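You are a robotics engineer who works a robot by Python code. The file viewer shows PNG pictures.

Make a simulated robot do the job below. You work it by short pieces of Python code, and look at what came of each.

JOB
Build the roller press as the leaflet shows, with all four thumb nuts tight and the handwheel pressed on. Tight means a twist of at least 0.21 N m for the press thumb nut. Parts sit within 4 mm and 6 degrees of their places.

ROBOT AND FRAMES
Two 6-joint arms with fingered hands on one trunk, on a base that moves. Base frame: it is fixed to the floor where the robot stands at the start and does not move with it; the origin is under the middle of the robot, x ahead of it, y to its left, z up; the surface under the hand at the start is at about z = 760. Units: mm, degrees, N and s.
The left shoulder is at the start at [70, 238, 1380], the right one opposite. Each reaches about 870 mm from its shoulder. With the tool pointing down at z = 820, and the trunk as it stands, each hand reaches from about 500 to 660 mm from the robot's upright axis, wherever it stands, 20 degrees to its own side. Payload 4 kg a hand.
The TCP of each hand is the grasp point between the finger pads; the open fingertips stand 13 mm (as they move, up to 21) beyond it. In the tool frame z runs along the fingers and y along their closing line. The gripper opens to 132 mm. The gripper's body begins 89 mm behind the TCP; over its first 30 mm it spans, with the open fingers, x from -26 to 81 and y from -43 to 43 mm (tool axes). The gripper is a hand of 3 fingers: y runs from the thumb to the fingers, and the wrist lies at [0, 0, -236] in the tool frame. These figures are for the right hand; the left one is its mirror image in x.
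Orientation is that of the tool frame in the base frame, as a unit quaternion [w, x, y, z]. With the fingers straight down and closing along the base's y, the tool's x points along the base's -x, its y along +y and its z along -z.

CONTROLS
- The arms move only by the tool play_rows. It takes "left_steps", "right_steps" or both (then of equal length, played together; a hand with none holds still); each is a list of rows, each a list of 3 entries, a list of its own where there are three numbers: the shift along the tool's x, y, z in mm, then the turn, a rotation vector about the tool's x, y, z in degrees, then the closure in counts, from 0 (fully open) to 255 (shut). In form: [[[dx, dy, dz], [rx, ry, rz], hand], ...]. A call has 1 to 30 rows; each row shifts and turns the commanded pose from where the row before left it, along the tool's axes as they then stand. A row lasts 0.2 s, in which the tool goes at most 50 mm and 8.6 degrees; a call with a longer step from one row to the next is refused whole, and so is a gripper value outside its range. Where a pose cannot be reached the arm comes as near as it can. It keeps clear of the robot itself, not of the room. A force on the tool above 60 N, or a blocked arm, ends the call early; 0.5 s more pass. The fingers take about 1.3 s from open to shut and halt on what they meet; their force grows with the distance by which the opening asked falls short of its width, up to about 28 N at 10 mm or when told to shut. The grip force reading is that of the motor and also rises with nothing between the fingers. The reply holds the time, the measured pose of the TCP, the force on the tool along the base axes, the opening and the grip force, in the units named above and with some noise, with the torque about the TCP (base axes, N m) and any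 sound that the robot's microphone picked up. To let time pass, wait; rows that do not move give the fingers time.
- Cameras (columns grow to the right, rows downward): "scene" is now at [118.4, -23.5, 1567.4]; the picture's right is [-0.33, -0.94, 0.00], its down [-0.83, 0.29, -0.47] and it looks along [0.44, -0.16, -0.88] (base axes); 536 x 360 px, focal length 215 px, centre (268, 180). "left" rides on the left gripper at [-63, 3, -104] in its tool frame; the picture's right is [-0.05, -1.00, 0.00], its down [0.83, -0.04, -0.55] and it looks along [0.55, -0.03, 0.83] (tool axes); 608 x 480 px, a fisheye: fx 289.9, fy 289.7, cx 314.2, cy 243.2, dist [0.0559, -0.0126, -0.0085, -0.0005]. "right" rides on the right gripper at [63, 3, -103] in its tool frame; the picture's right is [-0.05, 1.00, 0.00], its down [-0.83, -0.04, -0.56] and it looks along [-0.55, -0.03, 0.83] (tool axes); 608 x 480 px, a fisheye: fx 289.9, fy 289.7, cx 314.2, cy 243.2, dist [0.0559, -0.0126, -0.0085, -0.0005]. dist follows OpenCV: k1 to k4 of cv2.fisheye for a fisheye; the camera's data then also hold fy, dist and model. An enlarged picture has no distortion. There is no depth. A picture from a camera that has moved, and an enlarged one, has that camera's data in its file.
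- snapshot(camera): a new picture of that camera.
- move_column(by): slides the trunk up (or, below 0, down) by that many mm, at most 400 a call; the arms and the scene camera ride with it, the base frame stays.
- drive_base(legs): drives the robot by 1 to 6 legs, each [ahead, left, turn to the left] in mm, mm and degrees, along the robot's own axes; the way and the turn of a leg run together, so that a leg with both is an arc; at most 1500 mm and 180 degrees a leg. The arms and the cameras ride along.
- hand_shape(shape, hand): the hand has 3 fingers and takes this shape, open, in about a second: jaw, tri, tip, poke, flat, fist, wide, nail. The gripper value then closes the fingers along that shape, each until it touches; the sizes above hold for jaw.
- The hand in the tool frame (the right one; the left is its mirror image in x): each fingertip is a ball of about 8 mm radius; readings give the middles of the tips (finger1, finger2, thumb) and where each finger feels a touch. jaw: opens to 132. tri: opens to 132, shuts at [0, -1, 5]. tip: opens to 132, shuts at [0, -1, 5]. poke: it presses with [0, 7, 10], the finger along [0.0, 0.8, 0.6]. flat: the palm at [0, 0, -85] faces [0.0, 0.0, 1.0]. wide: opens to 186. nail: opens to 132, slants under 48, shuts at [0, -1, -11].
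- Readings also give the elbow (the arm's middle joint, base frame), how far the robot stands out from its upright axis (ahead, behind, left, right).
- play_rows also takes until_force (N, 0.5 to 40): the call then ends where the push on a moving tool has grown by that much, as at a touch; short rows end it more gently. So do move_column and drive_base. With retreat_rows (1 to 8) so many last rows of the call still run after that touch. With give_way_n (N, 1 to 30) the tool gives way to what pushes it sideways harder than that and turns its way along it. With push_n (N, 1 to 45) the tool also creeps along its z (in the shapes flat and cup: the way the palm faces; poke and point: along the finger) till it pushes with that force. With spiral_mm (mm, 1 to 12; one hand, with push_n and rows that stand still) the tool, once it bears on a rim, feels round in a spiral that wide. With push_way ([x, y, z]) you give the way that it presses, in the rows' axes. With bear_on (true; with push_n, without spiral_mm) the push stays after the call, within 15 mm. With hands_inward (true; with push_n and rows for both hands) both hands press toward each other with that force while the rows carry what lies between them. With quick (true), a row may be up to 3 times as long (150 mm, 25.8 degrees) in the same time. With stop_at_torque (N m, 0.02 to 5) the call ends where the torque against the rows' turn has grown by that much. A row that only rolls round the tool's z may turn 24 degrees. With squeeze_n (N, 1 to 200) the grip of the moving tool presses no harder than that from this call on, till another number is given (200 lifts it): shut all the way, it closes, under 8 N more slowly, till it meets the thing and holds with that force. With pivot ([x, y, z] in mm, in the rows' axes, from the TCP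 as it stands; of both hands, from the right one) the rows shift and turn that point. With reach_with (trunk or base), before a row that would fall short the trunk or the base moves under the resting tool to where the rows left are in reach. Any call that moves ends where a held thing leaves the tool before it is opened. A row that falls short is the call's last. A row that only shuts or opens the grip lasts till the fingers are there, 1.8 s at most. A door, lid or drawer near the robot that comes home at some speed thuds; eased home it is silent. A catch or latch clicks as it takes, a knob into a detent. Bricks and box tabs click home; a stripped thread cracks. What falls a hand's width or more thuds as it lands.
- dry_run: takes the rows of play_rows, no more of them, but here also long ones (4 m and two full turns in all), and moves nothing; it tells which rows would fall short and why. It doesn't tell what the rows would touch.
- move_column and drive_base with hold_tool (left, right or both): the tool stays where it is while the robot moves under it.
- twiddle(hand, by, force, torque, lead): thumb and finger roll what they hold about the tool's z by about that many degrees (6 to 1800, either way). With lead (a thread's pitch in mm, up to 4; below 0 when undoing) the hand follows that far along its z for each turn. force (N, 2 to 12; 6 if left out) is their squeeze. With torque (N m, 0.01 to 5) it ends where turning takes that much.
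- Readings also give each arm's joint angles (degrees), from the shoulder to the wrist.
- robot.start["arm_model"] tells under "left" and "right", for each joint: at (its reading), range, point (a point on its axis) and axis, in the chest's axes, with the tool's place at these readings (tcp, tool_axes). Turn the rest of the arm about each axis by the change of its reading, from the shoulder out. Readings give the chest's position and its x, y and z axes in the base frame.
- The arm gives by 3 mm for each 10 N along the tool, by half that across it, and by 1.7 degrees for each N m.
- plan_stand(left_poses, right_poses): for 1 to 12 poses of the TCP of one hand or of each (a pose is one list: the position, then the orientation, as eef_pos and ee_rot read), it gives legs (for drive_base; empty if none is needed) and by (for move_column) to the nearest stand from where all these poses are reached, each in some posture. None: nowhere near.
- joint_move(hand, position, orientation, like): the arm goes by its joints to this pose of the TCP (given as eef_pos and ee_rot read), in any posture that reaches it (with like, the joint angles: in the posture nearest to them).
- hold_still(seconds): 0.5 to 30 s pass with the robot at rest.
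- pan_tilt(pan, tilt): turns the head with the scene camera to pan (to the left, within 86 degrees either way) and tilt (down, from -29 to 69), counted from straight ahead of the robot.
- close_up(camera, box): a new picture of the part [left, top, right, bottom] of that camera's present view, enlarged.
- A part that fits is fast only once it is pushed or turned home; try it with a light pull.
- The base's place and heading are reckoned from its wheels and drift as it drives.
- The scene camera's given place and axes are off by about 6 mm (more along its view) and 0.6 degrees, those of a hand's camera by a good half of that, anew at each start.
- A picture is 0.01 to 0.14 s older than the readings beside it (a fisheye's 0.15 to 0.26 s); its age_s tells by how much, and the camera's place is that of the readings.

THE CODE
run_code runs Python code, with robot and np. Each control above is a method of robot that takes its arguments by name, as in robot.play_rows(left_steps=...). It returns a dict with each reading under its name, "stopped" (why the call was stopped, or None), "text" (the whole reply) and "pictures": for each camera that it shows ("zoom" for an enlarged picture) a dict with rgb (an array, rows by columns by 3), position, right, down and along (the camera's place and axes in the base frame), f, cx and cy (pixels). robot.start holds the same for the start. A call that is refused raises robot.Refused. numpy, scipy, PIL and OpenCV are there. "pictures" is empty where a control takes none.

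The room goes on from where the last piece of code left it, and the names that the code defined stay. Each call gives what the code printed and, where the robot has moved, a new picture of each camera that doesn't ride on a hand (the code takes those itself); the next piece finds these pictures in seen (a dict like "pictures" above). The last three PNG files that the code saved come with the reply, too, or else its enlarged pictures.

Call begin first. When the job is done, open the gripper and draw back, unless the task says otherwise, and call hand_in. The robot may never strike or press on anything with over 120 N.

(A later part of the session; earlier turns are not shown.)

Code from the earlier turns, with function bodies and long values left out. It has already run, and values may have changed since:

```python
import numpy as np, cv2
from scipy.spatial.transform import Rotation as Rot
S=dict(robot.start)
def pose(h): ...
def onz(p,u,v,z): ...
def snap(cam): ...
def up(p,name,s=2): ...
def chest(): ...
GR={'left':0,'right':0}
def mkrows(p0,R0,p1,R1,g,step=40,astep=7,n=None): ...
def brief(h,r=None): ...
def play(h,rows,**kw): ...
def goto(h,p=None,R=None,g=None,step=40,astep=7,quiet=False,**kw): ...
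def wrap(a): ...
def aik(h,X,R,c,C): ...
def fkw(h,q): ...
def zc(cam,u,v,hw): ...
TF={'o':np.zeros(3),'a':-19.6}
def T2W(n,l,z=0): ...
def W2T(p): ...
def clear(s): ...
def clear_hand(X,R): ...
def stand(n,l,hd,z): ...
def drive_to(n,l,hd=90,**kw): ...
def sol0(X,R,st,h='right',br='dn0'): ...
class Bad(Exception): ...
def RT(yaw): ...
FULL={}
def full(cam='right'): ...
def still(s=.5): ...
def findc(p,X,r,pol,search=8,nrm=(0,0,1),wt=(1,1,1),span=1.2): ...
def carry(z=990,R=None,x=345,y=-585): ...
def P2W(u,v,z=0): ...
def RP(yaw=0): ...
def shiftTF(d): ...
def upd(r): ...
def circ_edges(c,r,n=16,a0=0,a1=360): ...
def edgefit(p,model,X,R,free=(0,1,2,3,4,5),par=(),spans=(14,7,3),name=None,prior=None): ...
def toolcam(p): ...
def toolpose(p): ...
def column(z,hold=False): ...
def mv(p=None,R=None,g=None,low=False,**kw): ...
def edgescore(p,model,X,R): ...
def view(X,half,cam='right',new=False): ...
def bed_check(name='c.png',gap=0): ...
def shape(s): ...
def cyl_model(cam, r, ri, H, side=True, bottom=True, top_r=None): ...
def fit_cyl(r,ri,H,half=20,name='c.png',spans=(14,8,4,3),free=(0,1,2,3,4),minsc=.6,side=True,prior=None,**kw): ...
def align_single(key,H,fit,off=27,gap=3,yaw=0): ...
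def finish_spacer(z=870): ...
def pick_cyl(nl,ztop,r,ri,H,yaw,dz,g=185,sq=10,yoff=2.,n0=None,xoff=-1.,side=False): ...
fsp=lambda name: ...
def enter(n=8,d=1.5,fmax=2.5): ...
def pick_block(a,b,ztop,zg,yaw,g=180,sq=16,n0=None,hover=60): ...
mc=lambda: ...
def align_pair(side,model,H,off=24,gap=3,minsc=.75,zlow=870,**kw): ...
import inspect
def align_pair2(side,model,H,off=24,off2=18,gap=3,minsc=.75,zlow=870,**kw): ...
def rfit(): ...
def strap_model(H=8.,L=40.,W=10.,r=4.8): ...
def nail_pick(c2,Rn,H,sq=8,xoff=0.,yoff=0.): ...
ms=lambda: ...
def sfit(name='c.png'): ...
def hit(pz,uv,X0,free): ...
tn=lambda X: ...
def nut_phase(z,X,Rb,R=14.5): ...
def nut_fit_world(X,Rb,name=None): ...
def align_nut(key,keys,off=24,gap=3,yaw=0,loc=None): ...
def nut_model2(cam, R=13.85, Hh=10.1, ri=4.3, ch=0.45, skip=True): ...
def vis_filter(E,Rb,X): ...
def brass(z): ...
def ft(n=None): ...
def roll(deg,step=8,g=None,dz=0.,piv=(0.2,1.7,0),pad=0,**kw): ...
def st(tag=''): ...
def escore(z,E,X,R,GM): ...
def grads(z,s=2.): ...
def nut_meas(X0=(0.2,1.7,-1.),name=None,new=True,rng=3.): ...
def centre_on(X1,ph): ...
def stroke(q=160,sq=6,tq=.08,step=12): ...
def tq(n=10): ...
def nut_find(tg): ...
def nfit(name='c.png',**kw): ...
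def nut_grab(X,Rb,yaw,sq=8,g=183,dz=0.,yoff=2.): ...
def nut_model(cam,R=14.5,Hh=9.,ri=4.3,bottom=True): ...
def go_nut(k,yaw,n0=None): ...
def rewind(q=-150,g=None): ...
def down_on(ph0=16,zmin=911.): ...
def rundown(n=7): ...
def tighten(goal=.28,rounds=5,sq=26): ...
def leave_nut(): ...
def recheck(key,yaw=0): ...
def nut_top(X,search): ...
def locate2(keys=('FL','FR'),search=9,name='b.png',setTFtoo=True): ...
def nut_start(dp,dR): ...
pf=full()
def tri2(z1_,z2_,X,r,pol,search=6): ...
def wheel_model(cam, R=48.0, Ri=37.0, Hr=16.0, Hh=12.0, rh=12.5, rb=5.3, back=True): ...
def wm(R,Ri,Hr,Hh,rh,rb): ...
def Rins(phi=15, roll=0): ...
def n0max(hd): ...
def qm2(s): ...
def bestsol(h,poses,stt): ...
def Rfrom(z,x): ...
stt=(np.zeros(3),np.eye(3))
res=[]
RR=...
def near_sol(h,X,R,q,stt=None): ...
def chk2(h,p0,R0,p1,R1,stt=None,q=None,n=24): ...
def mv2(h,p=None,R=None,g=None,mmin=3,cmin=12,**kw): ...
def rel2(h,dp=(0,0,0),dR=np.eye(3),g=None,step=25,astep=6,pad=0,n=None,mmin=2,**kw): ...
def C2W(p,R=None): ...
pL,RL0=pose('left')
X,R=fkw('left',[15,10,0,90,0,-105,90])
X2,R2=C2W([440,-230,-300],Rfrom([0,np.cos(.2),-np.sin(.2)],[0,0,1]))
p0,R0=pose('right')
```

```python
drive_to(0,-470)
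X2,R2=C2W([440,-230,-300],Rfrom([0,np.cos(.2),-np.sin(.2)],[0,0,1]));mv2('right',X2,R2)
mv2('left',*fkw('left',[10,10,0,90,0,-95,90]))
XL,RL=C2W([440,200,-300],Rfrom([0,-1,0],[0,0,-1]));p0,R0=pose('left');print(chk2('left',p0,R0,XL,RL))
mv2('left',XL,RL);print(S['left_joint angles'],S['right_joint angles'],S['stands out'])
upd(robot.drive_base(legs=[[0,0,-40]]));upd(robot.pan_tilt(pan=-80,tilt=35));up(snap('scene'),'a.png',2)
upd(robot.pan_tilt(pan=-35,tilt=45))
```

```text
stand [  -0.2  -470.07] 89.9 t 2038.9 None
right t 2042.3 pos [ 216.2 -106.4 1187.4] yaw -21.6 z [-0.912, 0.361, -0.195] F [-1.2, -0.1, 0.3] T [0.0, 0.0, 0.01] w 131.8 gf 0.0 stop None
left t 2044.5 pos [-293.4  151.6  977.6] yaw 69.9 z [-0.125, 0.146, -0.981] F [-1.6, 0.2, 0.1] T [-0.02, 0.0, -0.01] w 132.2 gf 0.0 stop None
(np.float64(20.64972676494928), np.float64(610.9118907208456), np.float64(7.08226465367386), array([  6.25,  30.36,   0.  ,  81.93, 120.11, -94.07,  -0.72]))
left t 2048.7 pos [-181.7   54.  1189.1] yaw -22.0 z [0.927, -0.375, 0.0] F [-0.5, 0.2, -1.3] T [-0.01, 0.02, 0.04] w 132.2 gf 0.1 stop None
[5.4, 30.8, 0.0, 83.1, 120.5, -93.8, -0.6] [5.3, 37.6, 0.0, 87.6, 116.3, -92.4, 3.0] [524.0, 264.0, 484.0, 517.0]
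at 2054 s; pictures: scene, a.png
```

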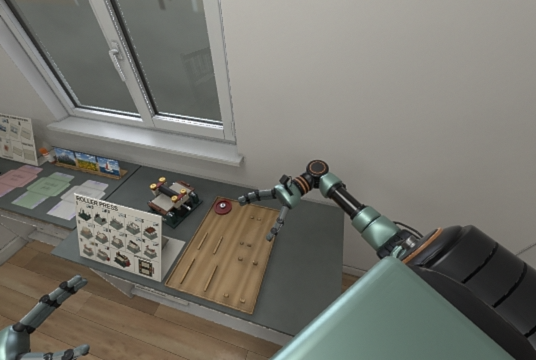

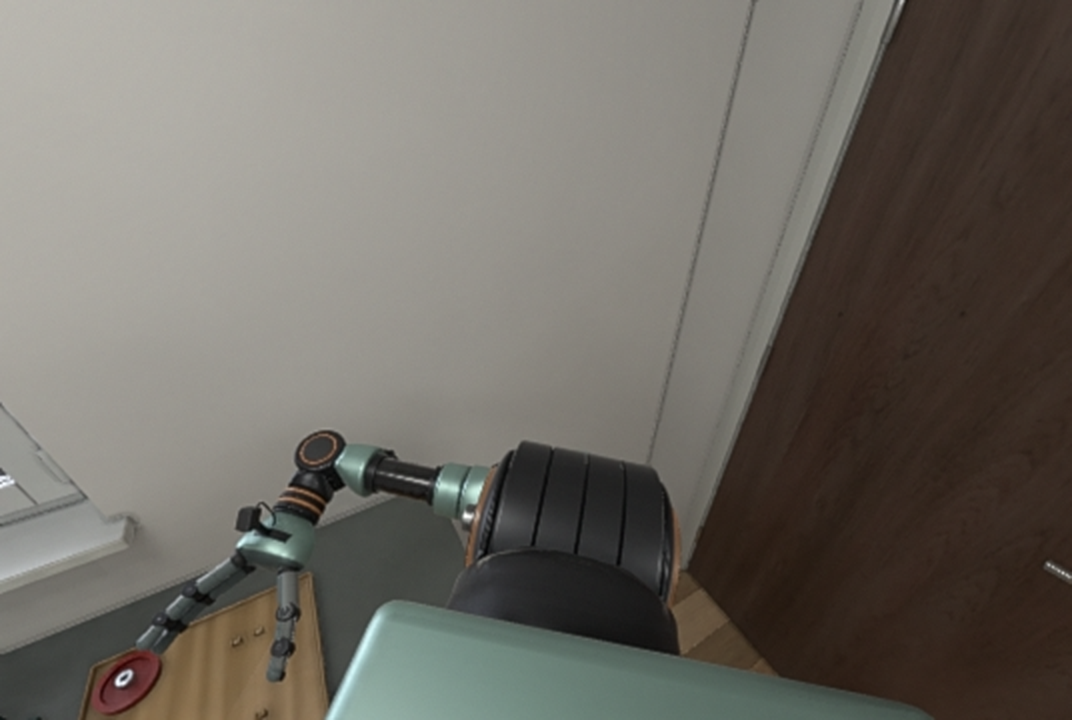

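```python
upd(robot.pan_tilt(pan=-80,tilt=35));ps=snap('scene')
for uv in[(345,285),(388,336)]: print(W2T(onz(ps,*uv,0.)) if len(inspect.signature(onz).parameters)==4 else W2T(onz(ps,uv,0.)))
```

```text
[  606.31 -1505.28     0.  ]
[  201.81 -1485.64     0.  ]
at 2055 s; pictures: scene
```

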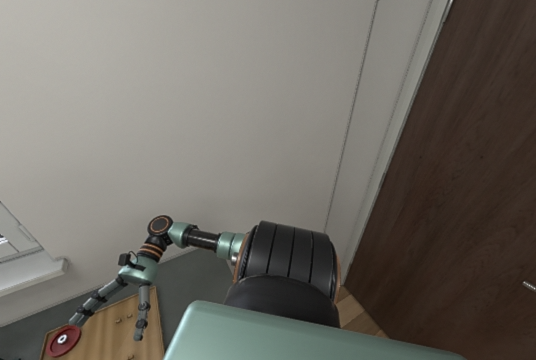

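```python
upd(robot.pan_tilt(pan=20,tilt=50))
upd(robot.drive_base(legs=[[0,0,float(wrap(TF['a']-S['robot x, y, heading'][2]))]]));drive_to(85,-310,0)
c,C=chest()
for y in(0,-45,-90,45,90,135):
    print(y,[(z,round(bestsol('left',[(T2W(750,17,790),RT(y)),(T2W(750,17,850),RT(y))],(np.r_[c[:2],z],C))[0])) for z in range(1170,1300,20)],sol0(T2W(750,17,790),RT(y),(np.r_[c[:2],1220],C),'left')['q'].round())
XL=T2W(640,-40,1010);p0,R0=pose('left');print(chk2('left',p0,R0,XL,RT(45)),chk2('left',p0,R0,XL,RT(0)),chk2('left',p0,R0,XL,RT(90)))
```

```text
stand [  83.49 -314.59] 0.1 t 2062.7 None
0 [(1170, 10), (1190, 11), (1210, 6), (1230, -6), (1250, -99), (1270, -99), (1290, -99)] [ 60.   8.   0.  23.   4. -84.  82.]
-45 [(1170, 10), (1190, 11), (1210, 6), (1230, -6), (1250, -99), (1270, -99), (1290, -99)] [ 60.   8.   0.  23.   4. -84.  37.]
-90 [(1170, 10), (1190, 11), (1210, 6), (1230, -6), (1250, -99), (1270, -99), (1290, -99)] [ 60.   8.   0.  23.   4. -84.  -8.]
45 [(1170, 10), (1190, 11), (1210, 6), (1230, -6), (1250, -99), (1270, -99), (1290, -99)] [ 60.   8.   0.  23.   4. -84. 127.]
90 [(1170, -1), (1190, -1), (1210, -1), (1230, -6), (1250, -99), (1270, -99), (1290, -99)] [ 60.   8.   0.  23.   4. -84. 172.]
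135 [(1170, 10), (1190, 11), (1210, 6), (1230, -6), (1250, -99), (1270, -99), (1290, -99)] [  60.    8.    0.   23.    4.  -84. -143.]
(np.float64(14.87699972289245), np.float64(104.44604861739202), np.float64(9.681027342867253), array([  26.99,    4.39,    0.  ,   73.18,    3.99, -100.12,  133.71])) (np.float64(14.87699972289245), np.float64(105.24078201354575), np.float64(6.154815692256278), array([  26.99,    4.39,    0.  ,   73.18,    3.99, -100.12,   88.71])) (np.float64(-6.7055038891040795), np.float64(86.74322412532936), np.float64(16.158920545314174), array([  26.99,    4.39,    0.  ,   73.18,    3.99, -100.12,  178.71]))
at 2063 s; pictures: scene
```

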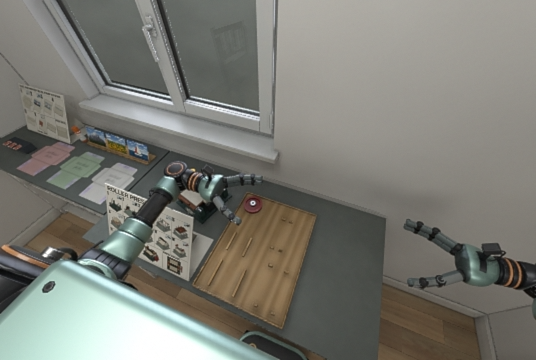

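```python
RLp=RT(-90)
mv2('left',T2W(660,-20,1060),RLp,g=170)
mv2('left',T2W(748,17,1095),RLp);print(S['left_joint angles'])
upd(robot.pan_tilt(pan=25,tilt=45))
upd(robot.move_column(by=-130.,until_force=8));brief('left');brief('right')
upd(robot.move_column(by=-105.,until_force=8));brief('left');brief('right');still()
pl=full('left');up(pl,'a.png',1.5)
zL=view(T2W(750,17,790),60,cam='left');c1,r1,e=findc(zL,T2W(750,17,790.5),12.9,-1,14);print(W2T(c1),r1,e);up(zL,'b.png',1.5)
```

```text
left t 2065.8 pos [ 621.4 -261.  1061.7] yaw -111.9 z [-0.003, -0.002, -1.0] F [0.2, 0.0, -0.2] T [0.01, -0.02, 0.04] w 44.2 gf 0.1 stop None
left t 2067.4 pos [ 717.1 -258.4 1092. ] yaw -112.0 z [0.002, -0.003, -1.0] F [-0.2, 0.0, 0.4] T [0.0, -0.02, 0.01] w 44.2 gf 0.1 stop None
[54.3, 9.2, 0.0, 41.0, 5.5, -95.2, -7.1]
left t 2077.3 pos [ 715.5 -258.7  964.2] yaw -112.0 z [0.002, -0.003, -1.0] F [0.5, -0.8, 0.2] T [-0.01, 0.03, -0.01] w 44.2 gf 0.1 stop None
right t 2077.3 pos [ 300.3 -693.8 1057.2] yaw -111.6 z [0.36, 0.912, -0.195] F [0.1, 0.6, 0.2] T [-0.01, -0.01, -0.02] w 131.8 gf 0.1 stop None
left t 2084.4 pos [ 713.5 -258.7  858.8] yaw -112.0 z [0.002, -0.003, -1.0] F [-1.0, 0.6, 0.0] T [-0.04, 0.04, -0.02] w 44.2 gf 0.1 stop None
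right t 2084.4 pos [ 299.5 -692.   953.1] yaw -111.6 z [0.361, 0.912, -0.196] F [-1.0, -0.9, 0.6] T [0.0, 0.02, 0.0] w 131.8 gf 0.0 stop None
[755.58  12.12 790.5 ] 13.00766430621265 0.1967105016639471
at 2085 s; pictures: scene, a.png, b.png
```

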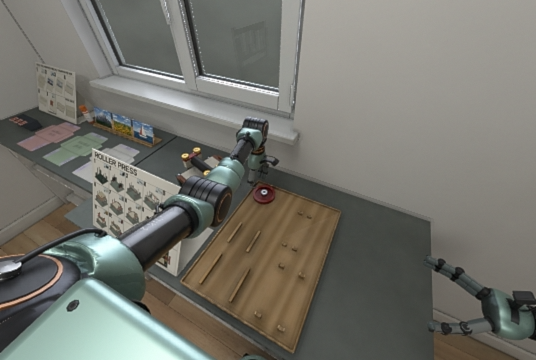

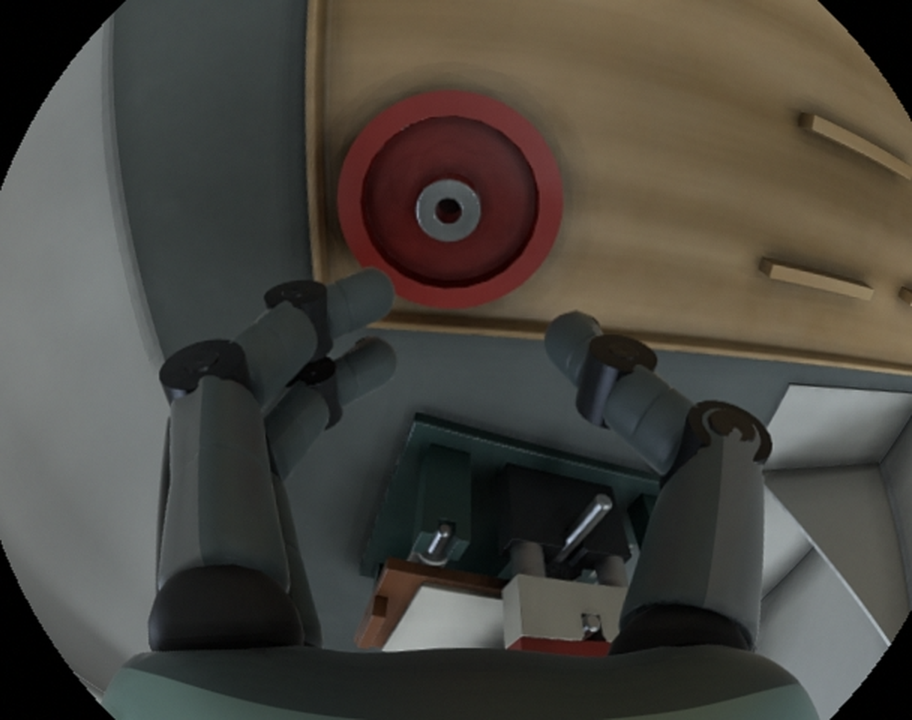

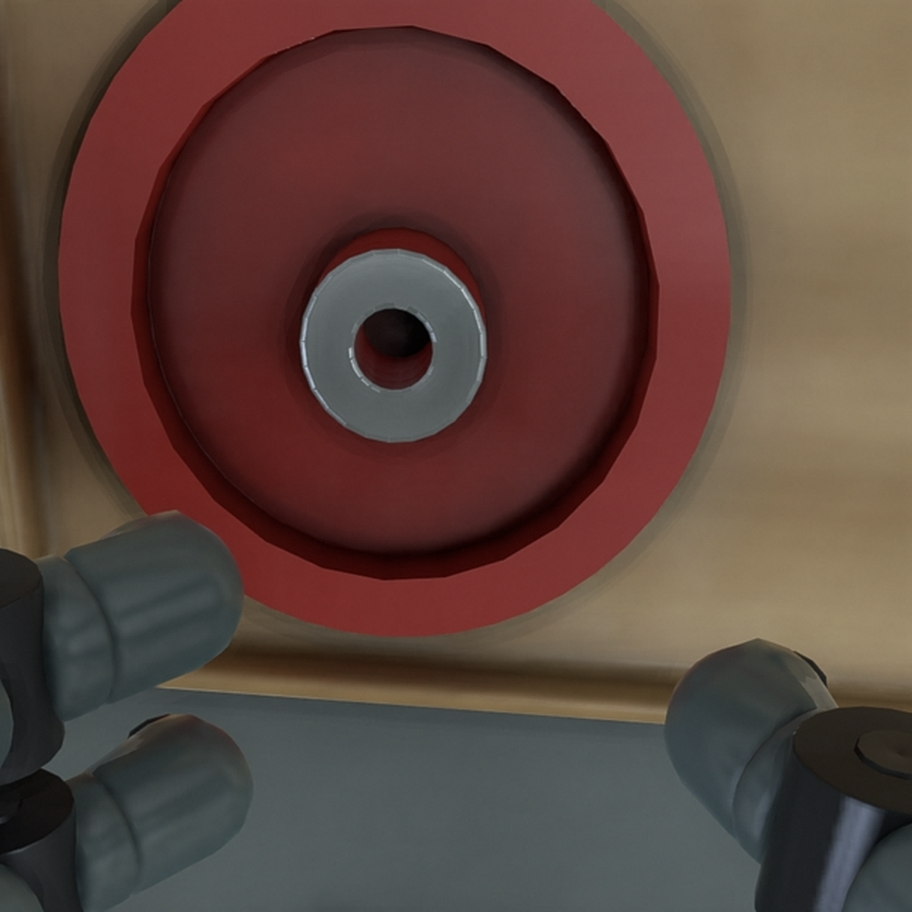

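```python
def wfit_hub(X0,cam='left',name='c.png',free=(0,1,2),spans=(14,7,4,3)):
    z=view(X0-[0,0,6],58,cam=cam);R0=RT(0);cm=R0.T@(z['position']-X0)
    E=[(P+[0,0,8.4],t) for P,t in wheel_model(cm,48,37.6,16,8.4,12.9,5.4,back=False)]
    X,Rb,_,e=edgefit(z,lambda:E,X0,R0,free=free,spans=spans,name=name);print('  hub',W2T(X),round(e,2),round(edgescore(z,lambda:E,X,Rb),2));return X
Hc=wfit_hub(c1)
p,R=pose('left');d=Hc-RLp@[0,2,0]-p;d[2]=0
rel2('left',R.T@d,g=188,pad=2)
upd(robot.move_column(by=-45.,until_force=5));still();brief('left');print(S['left_joint angles'],S['chest position'])
pl=full('left');Hc=wfit_hub(Hc);p,R=pose('left');print(R.T@(Hc-p),S['left_fingertips']);up(pl,'a.png',1.5)
```

```text
hub [755.87  12.2  792.18] 0.29 0.32
left t 2089.8 pos [ 720.8 -265.3  813.1] yaw -112.0 z [0.002, -0.003, -1.0] F [0.0, 0.5, 0.0] T [0.02, -0.01, 0.0] w 34.6 gf 0.1 stop None
[57.2, 8.5, 0.0, 35.5, 4.7, -92.6, -7.0] [-19.9, -318.3, 1211.2]
  hub [756.65  10.78 796.28] 0.34 0.34
[-2.31  1.35 16.83] [[-12.7, 25.7, 4.9], [11.6, 25.2, 5.3], [0.0, -26.2, 3.7]]
at 2090 s; pictures: scene, c.png, a.png
```

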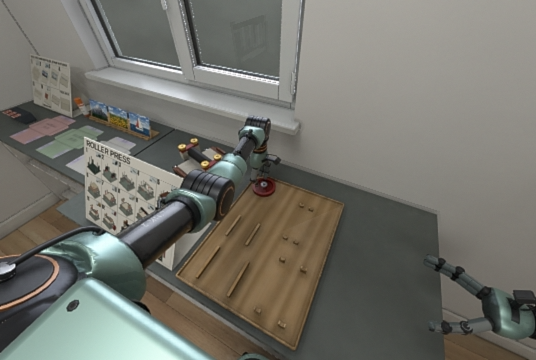

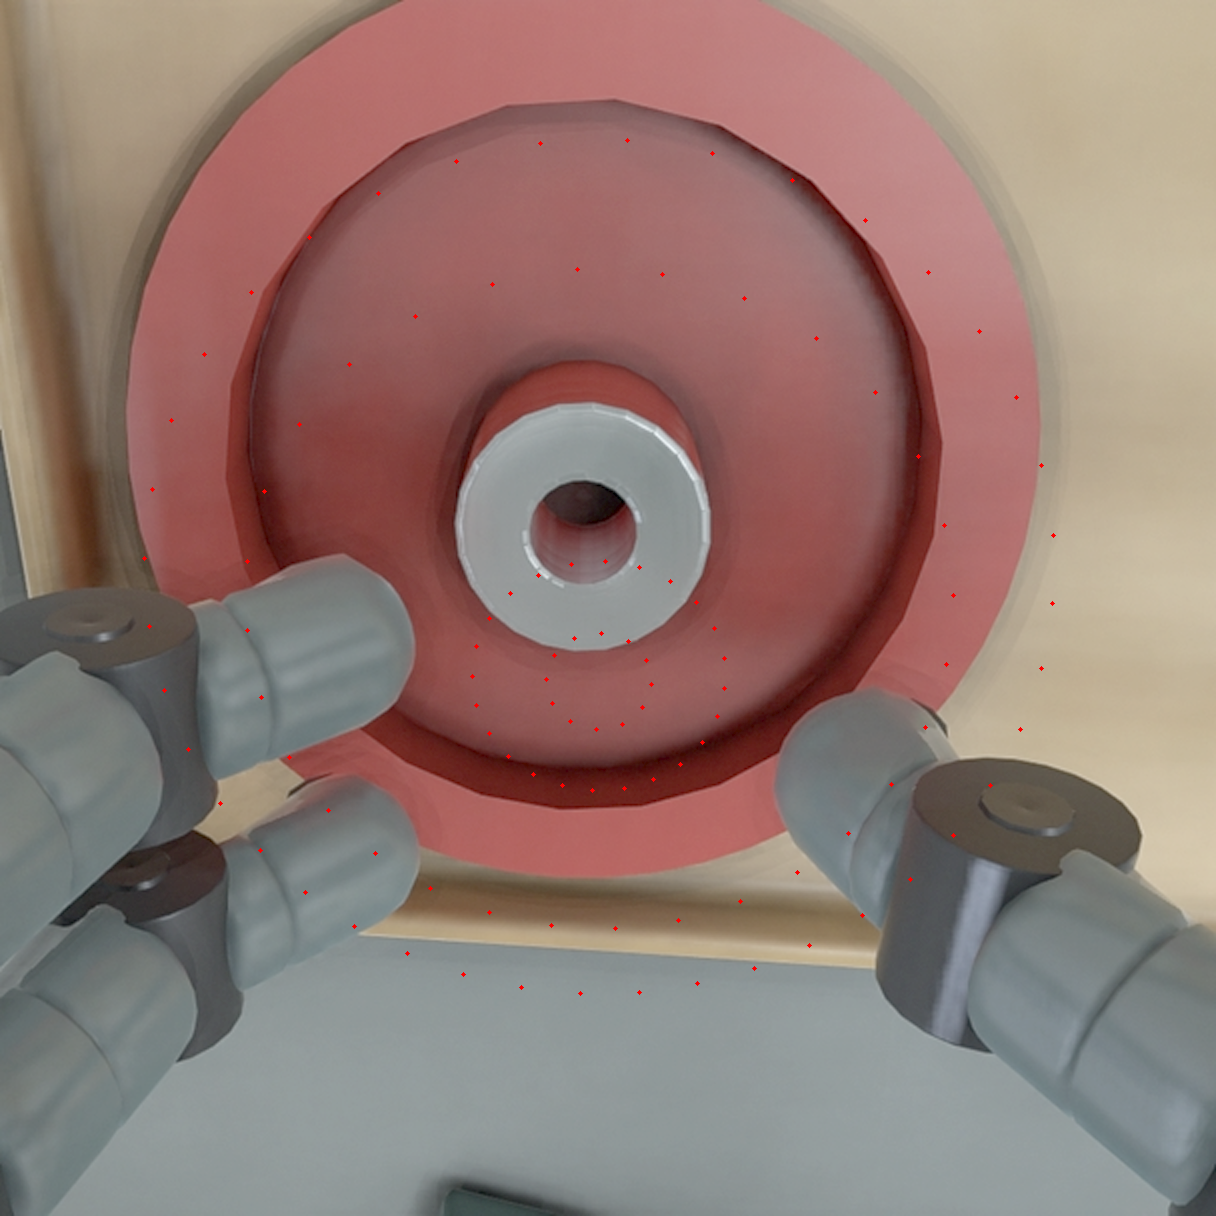

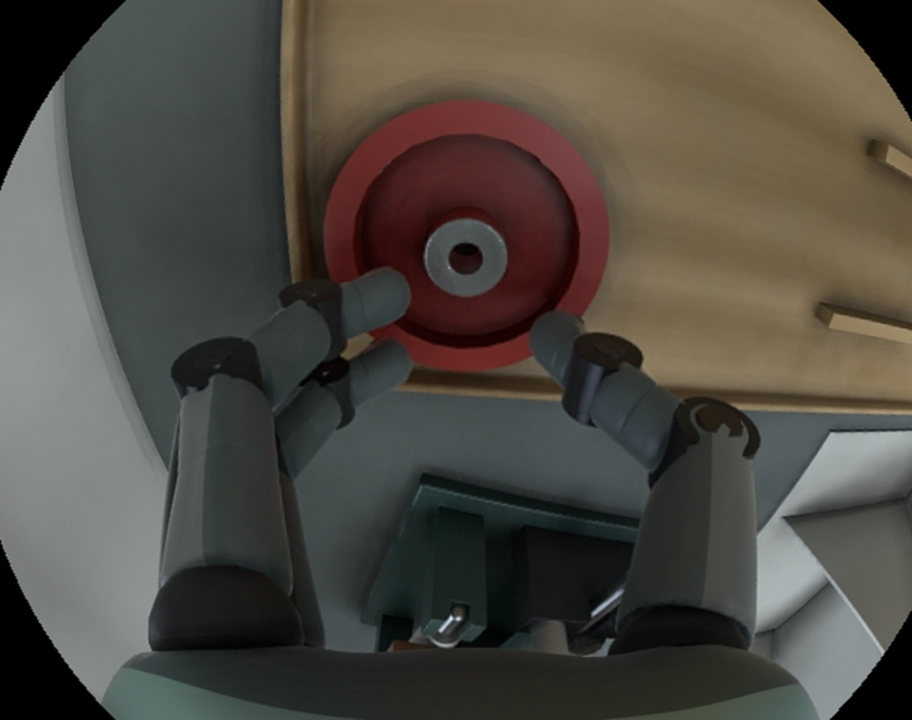

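```python
z=view(Hc-[0,0,6],58,cam='left');a=z['rgb'].astype(int)
m=((abs(a[...,0]-a[...,1])<14)&(a[...,1]>95)).astype(np.uint8);n_,lab,stats,cen=cv2.connectedComponentsWithStats(m)
k=[i for i in range(1,n_) if 90<stats[i,2]<160 and 90<stats[i,3]<160];print(stats[k],cen[k])
c0=onz(z,*cen[k[0]],790.5);print(W2T(c0))
Hc=wfit_hub(c0);p,R=pose('left');print(R.T@(Hc-p))
```

```text
[[ 235  205  122  118 7482]] [[288.29 265.18]]
[760.58  -3.1  790.5 ]
  hub [758.97  -1.91 788.55] 0.25 0.94
[-14.97   3.67  24.6 ]
at 2090 s; pictures: c.png
```

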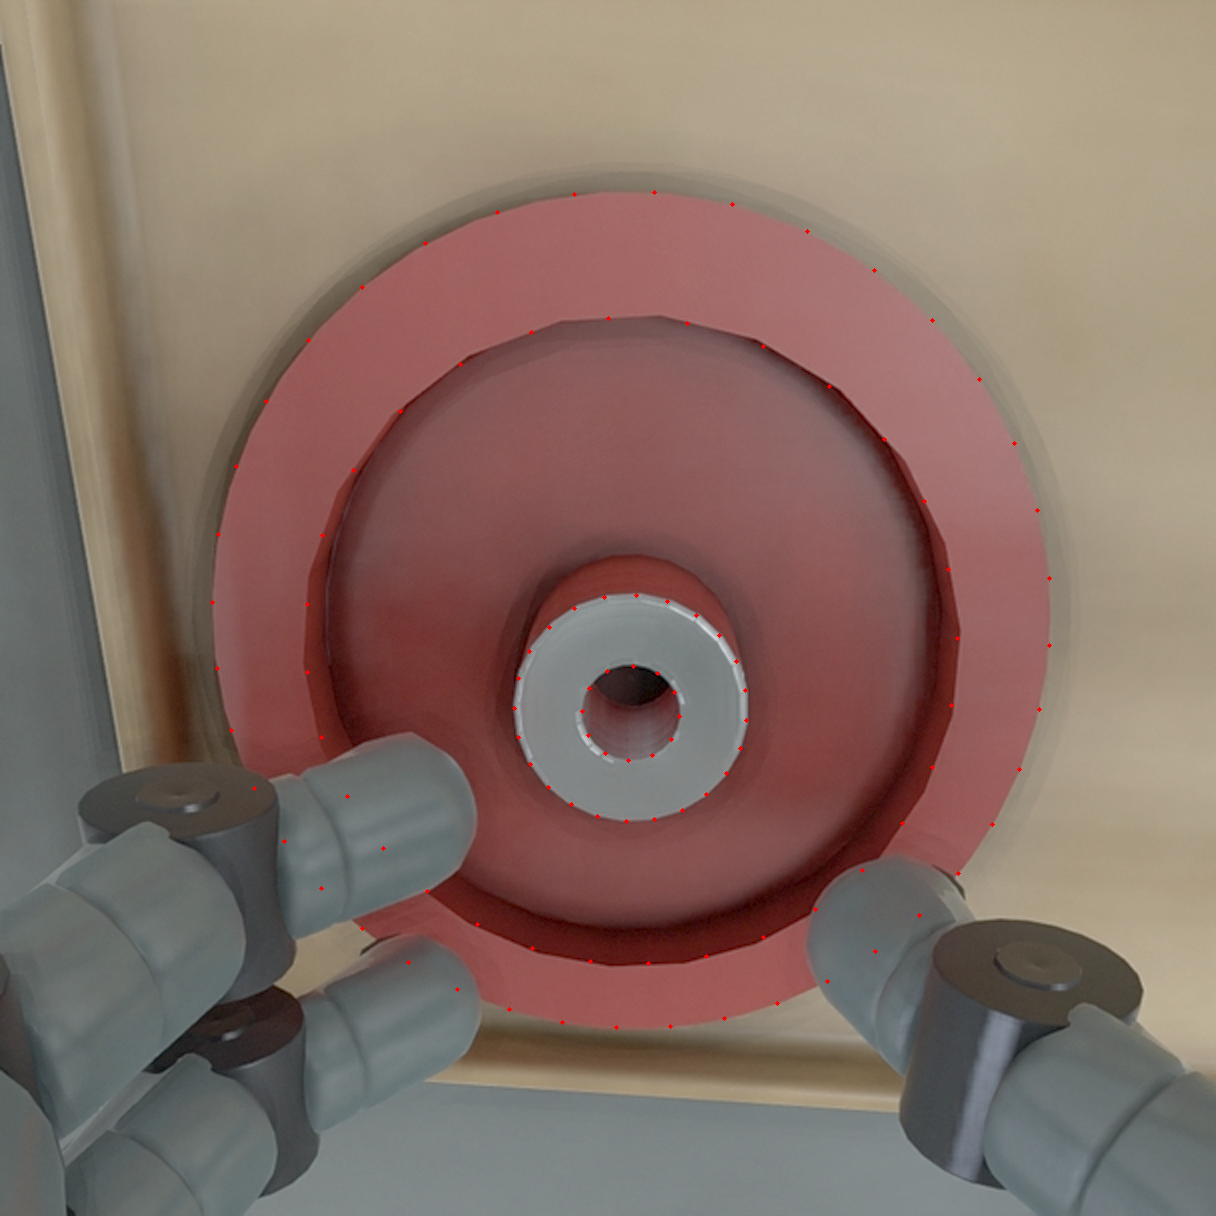

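```python
shiftTF(Hc-T2W(749.8,17,0))
p,R=pose('left');d=R.T@(Hc-p)-[0,2,0];d[2]=0;rel2('left',d,pad=2)
upd(robot.move_column(by=-8.));still();pl=full('left');Hc=wfit_hub(Hc);p,R=pose('left');D=R.T@(Hc-p);print(D)
rel2('left',(D[0],D[1]-2,0),pad=1)
upd(robot.move_column(by=float(-(D[2]+.5)),until_force=4));brief('left');print(S.get('left_touch'))
pl=full('left');Hc=wfit_hub(Hc);p,R=pose('left');D=R.T@(Hc-p);print(D)
```

```text
hub [749.95  16.09 788.7 ] 0.44 0.88
[-1.62  2.61 16.91]
left t 2094.3 pos [ 716.2 -281.7  787.8] yaw -112.0 z [0.002, -0.003, -1.0] F [0.5, 1.2, 0.2] T [0.02, 0.01, 0.0] w 34.6 gf 0.1 stop None
None
  hub [751.01  15.79 789.51] 0.46 0.88
[ 0.69  3.09 -1.7 ]
at 2094 s; pictures: scene, c.png
```

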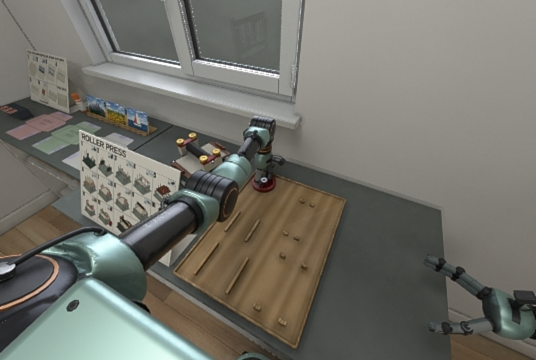

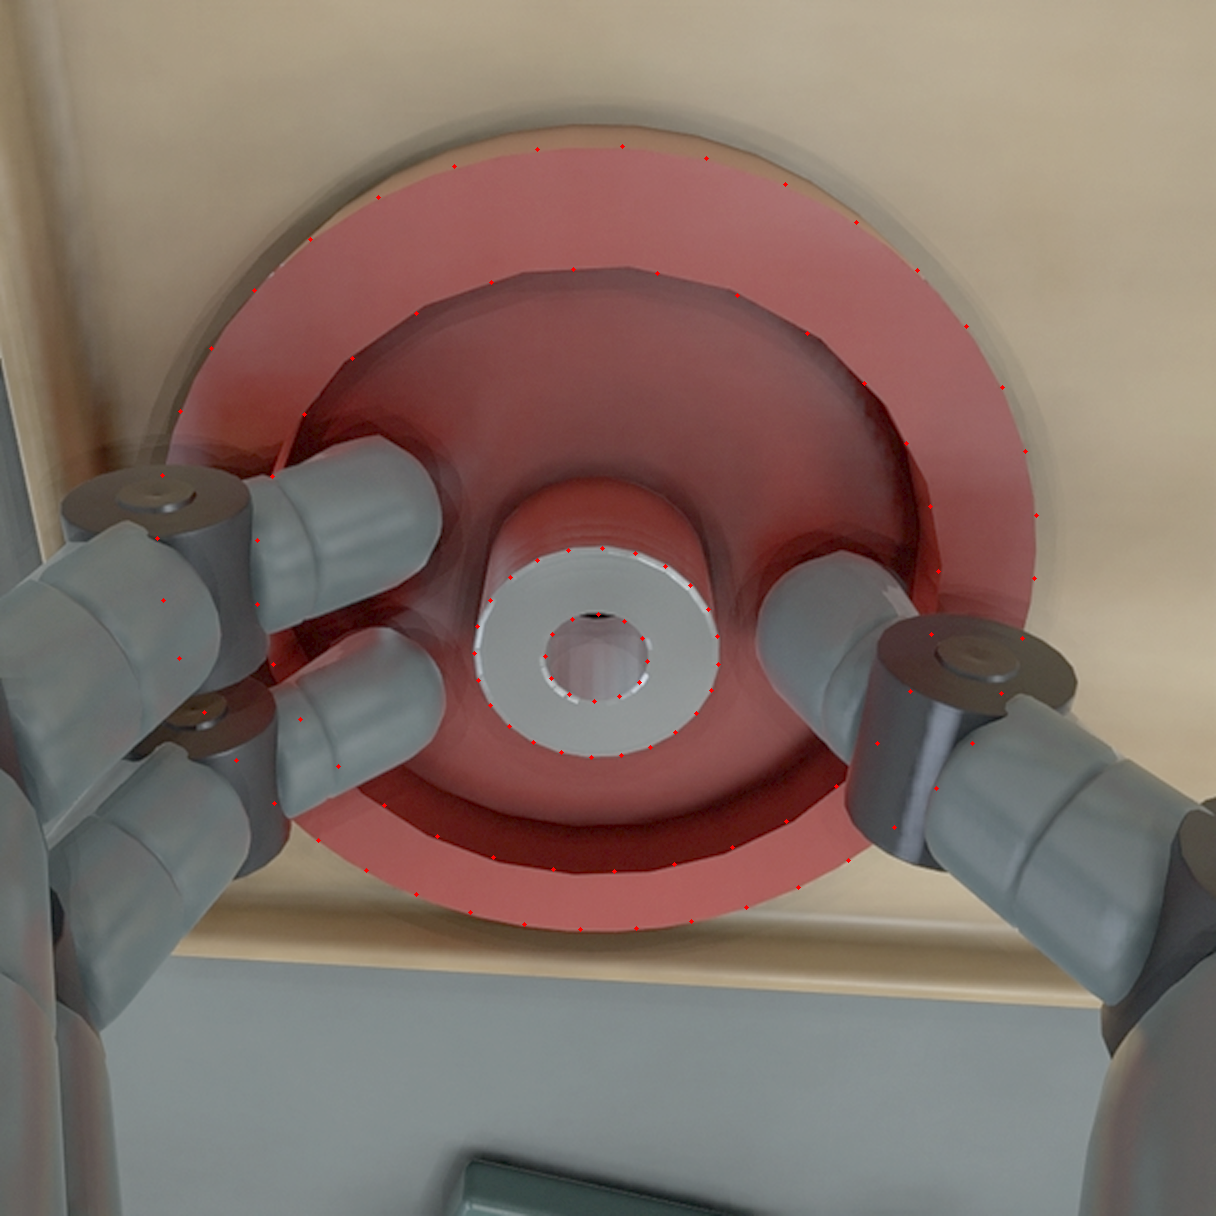

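```python
still();F0=np.array(S['left_mean force'])
play('left',[[[0,0,0],[0,0,0],255]]*2,squeeze_n=18);still(1);print(S.get('left_touch'),S['left_fingertips'],S['left_mean force'])
upd(robot.move_column(by=25.));still(1);brief('left');print(S['left_mean force'],F0,S.get('left_touch'))
pl=full('left');p,R=pose('left');Hc=wfit_hub(p+R@[0.5,2.5,-1.5],free=(0,1,2,3,4));print(R.T@(Hc-p))
```

```text
[[-9.3, 10.6, 4.7], [8.1, 12.3, 4.9], [0.1, -10.3, 3.9]] [[-12.4, 16.0, 5.1], [11.9, 16.6, 5.3], [0.5, -16.8, 3.9]] [-0.17, -0.05, -0.78]
left t 2100.0 pos [ 715.5 -281.9  812.6] yaw -112.0 z [0.002, -0.003, -1.0] F [0.3, 0.1, -2.5] T [-0.01, 0.03, 0.0] w 18.2 gf 17.6 stop None
[0.12, -0.07, -2.17] [-0.01  0.19  0.04] [[-9.3, 12.0, 4.7], [7.9, 11.8, 5.2], [-0.2, -10.9, 4.0]]
  hub [752.1   15.99 814.09] 0.23 0.84
[ 1.35  4.75 -1.48]
at 2100 s; pictures: scene, c.png
```

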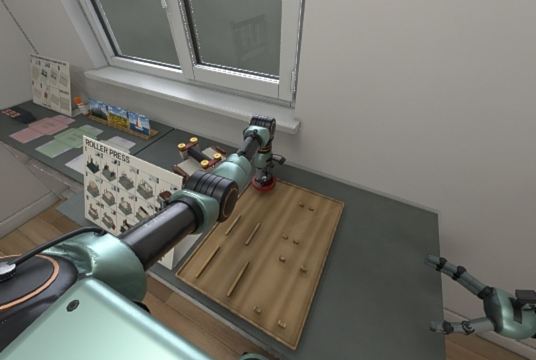

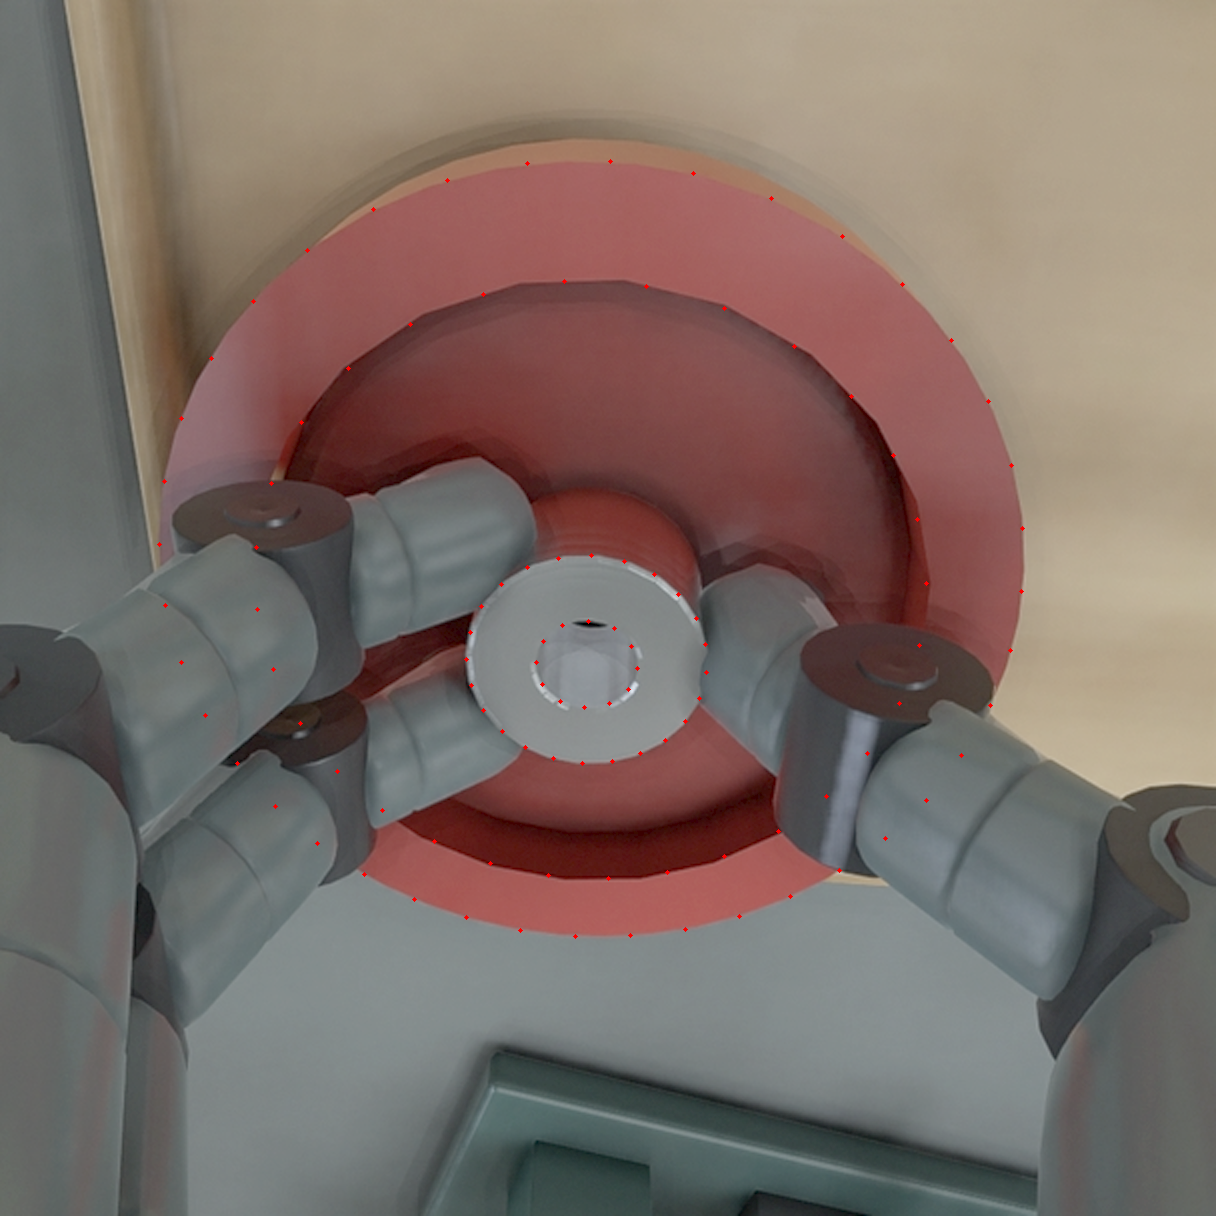

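```python
upd(robot.move_column(by=55.));print(S['chest position'])
XL,RL=C2W([480,35,-350],Rfrom([0,-1,0],[0,0,-1]));p0,R0=pose('left')
mid=C2W([590,260,-385]);print(chk2('left',p0,R0,mid,R0))
mv2('left',mid,R0,step=25);mv2('left',XL,RL,step=20,astep=5);still();print(S['left_joint angles'],S.get('left_touch'))
PHI=12
RR=chest()[1]@Rfrom([0,np.cos(np.radians(PHI)),-np.sin(np.radians(PHI))],[0,0,1])
pL,RLm=pose('left');Wc=pL+RLm@[0,2.5,-1.5+24.4]     # middle of the wheel's back
mv2('right',Wc-RLm[:,2]*-75,RR);still()
upd(robot.pan_tilt(pan=0,tilt=55))
pf=full();up(pf,'a.png',1.5);up(full('left'),'b.png',1.5)
```

```text
[-18.6, -318.4, 1264.0]
(np.float64(4.110457061141531), np.float64(73.50150381553195), np.float64(3.2056489498999348), array([  37.31,    3.06,    0.  ,   73.79,    2.8 , -110.89,   -1.  ]))
left t 2103.1 pos [ 623.8 -296.7  879. ] yaw -112.0 z [0.002, -0.003, -1.0] F [-0.3, -1.1, -2.8] T [0.02, 0.0, 0.0] w 18.2 gf 17.9 stop None
Traceback (most recent call last):
  File "code185", line 4, in <module>
    mv2('left',mid,R0,step=25);mv2('left',XL,RL,step=20,astep=5);still();print(S['left_joint angles'],S.get('left_touch'))
                               ~~~^^^^^^^^^^^^^^^^^^^^^^^^^^^^^^
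  File "code175", line 15, in mv2
    if mm<mmin or cc<cmin or jump>25: raise Bad('margin %.1f clear %.0f jump %.0f q %s'%(mm,cc,jump,q.round()))
                                      ^^^^^^^^^^^^^^^^^^^^^^^^^^^^^^^^^^^^^^^^^^^^^^^^^^^^^^^^^^^^^^^^^^^^^^^^^
Bad: margin 2.5 clear 26 jump 5 q [ 13.   5.   0.  74.  95. -91.  -3.]
at 2103 s; pictures: scene
```

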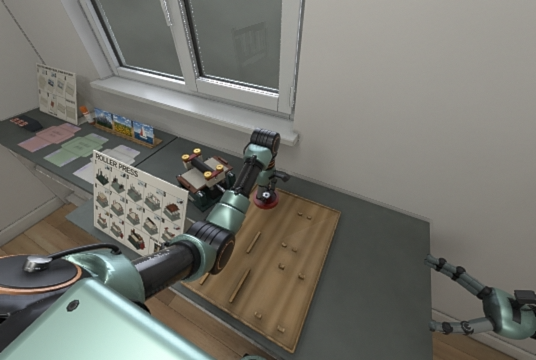

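```python
p0,R0=pose('left')
m1,Rm=C2W([600,140,-385],Rfrom([0,-1,-1],[0,1,-1]));a=chk2('left',p0,R0,m1,Rm);b=chk2('left',m1,Rm,XL,RL,q=a[3]);print(a,b)
mv2('left',m1,Rm,step=20,astep=5);mv2('left',XL,RL,step=20,astep=5);still();print(S['left_joint angles'],S.get('left_touch'))
PHI=12
RR=chest()[1]@Rfrom([0,np.cos(np.radians(PHI)),-np.sin(np.radians(PHI))],[0,0,1])
pL,RLm=pose('left');Wc=pL+RLm@[0,2.5,-1.5+24.4]     # middle of the wheel's back
mv2('right',Wc+RLm[:,2]*75,RR);still()
upd(robot.pan_tilt(pan=0,tilt=55))
pf=full();up(pf,'a.png',1.5);up(full('left'),'b.png',1.5)
```

```text
(np.float64(3.768224803031515), np.float64(46.960921420066256), np.float64(2.291565455045202), array([ 37.75,   7.94,   0.  ,  59.72,  51.79, -98.27,   2.63])) (np.float64(16.729748614999238), np.float64(40.51459273170468), np.float64(2.1710634506792417), array([ 12.86,   4.67,   0.  ,  74.1 ,  94.5 , -91.28,  -2.97]))
left t 2105.3 pos [ 588.9 -411.4  874.7] yaw -111.8 z [-0.261, -0.654, -0.71] F [0.7, 0.3, -2.6] T [0.03, -0.04, 0.06] w 18.2 gf 17.9 stop None
left t 2107.9 pos [ 439.2 -464.6  913.3] yaw -112.0 z [-0.375, -0.927, 0.002] F [0.3, -0.5, -2.0] T [0.01, 0.03, -0.01] w 18.7 gf 18.0 stop None
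[12.5, 4.5, 0.0, 74.8, 94.4, -91.3, -2.2] [[-8.7, 10.1, 4.0], [8.3, 11.8, 4.1], [0.9, -12.4, 3.8]]
right t 2110.4 pos [ 405.  -556.1  912.8] yaw -111.9 z [0.365, 0.908, -0.204] F [-0.4, 0.5, -0.2] T [0.03, 0.01, -0.01] w 131.8 gf 0.1 stop None
at 2112 s; pictures: scene, a.png, b.png
```

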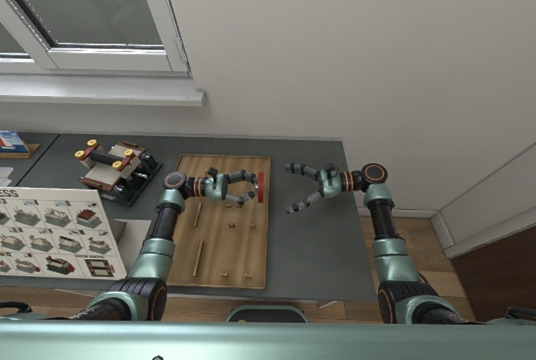

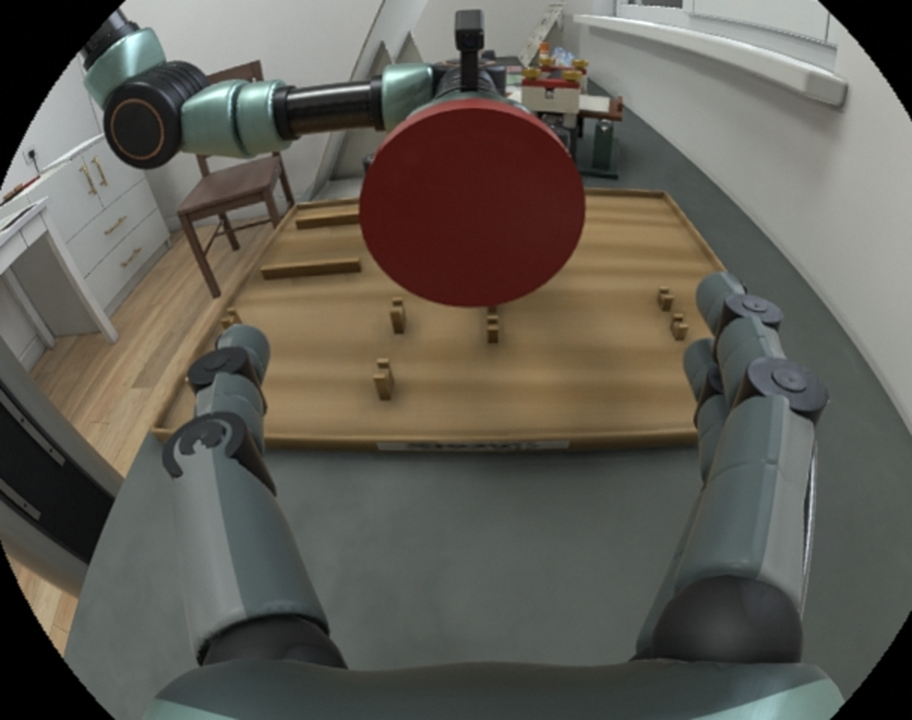

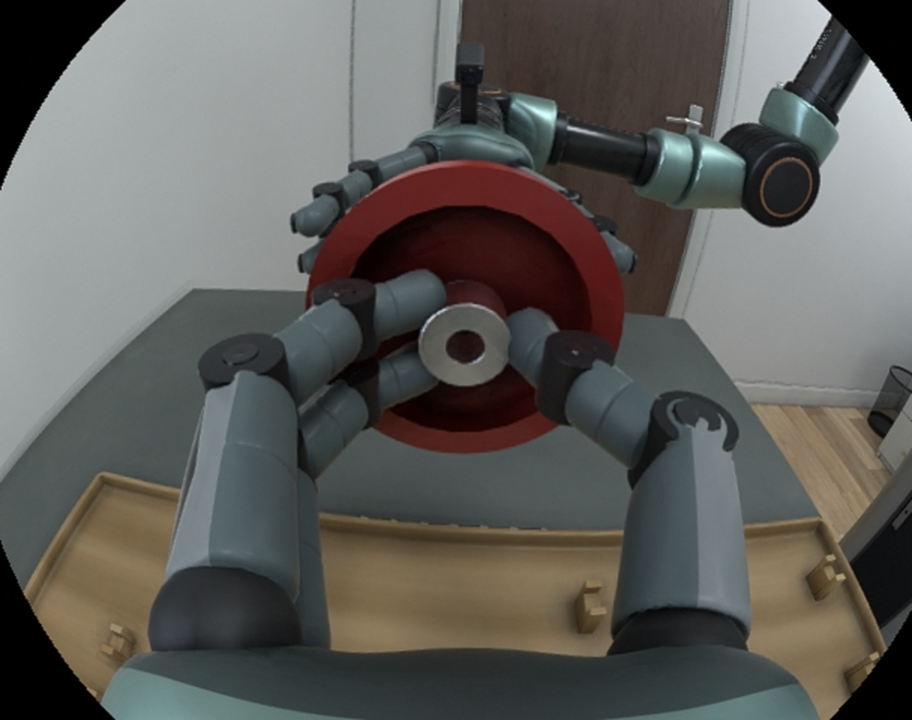

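```python
zl=zc('right',315,297,75);up(zl['rgb'][::-1,::-1].copy(),'a.png',1.2)
def back_model(cam,R=48.,Hr=16.):
    # origin: middle of the back face; z toward the hub
    E=circ_edges((0,0,0),R,72);D=np.hypot(cam[0],cam[1]);a0=np.arctan2(cam[1],cam[0])
    if D>R*1.12:
        da=np.arccos(R/D)*.8;E+=circ_edges((0,0,Hr),R,14,np.degrees(a0-da),np.degrees(a0+da))
    return E
def wfit_back(X,Rb,name='c.png',spans=(20,10,5,3),free=(0,1,2,3,4),held=False,new=True):
    pf=full() if new else FULL['right'];t,R=toolpose(pf);z=toolcam(view(t+R@X,58))
    for sp in spans:
        cam=Rb.T@(z['position']-X);E=back_model(cam)
        if held: E=[(P,T) for P,T in E if not(abs((Rb@P)[1])>36 and -32<(Rb@P)[0]<30)]
        X,Rb,_,e=edgefit(z,lambda:E,X,Rb,free=free,spans=(sp,),name=name)
    ax=Rb[:,2];Rb=Rot.from_rotvec(np.cross([0,0,1],ax)/max(1e-9,np.linalg.norm(np.cross([0,0,1],ax)))*np.arccos(ax[2])).as_matrix()
    print('  wheel back',X,'tilt',np.degrees(Rot.from_matrix(Rb).as_rotvec()),round(e,2),'score %.2f'%edgescore(z,lambda:E,X,Rb));return X,Rb
def wfit_front(Hc,Rw,name='b.png',spans=(20,10,5,3),mask=True):
    pl=full('left');z=view(Hc+Rw[:,2]*8,58,cam='left');cm=Rw.T@(z['position']-Hc)
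    E=[(P+[0,0,8.4],t) for P,t in wheel_model(cm,48,37.6,16,8.4,12.9,5.4,back=False)]
    X,Rb,_,e=edgefit(z,lambda:E,Hc,Rw,free=(0,1,2,3,4),spans=spans,name=name);print('  hub (left cam)',W2T(X),round(e,2),round(edgescore(z,lambda:E,X,Rb),2));return X,Rb
pL,RLm=pose('left');Hc,Rw=wfit_front(pL+RLm@[1.3,4.5,-1.5],RLm);print('in left tool',RLm.T@(Hc-pL),np.degrees(Rot.from_matrix(RLm.T@Rw).as_rotvec()))
t,R=toolpose(FULL['right']);Xb=R.T@(Hc+Rw[:,2]*24.4-t);ax=R.T@(-Rw[:,2]);print('predicted',Xb,ax)
Rb=Rot.from_rotvec(np.cross([0,0,1],ax)).as_matrix();Xb,Rb=wfit_back(Xb,Rb,spans=(40,20,10,5,3))
```

```text
hub (left cam) [ 561.9  -257.47  912.9 ] 0.26 0.83
in left tool [-0.03  2.84  0.06] [-0.91  2.63 -0.  ]
predicted [14.09  1.58 71.22] [ 0.25 -0.01  0.97]
  wheel back [15.28 -0.39 76.08] tilt [ 1.01 14.07  0.  ] 0.01 score 1.00
at 2112 s; pictures: a.png, b.png, c.png
```

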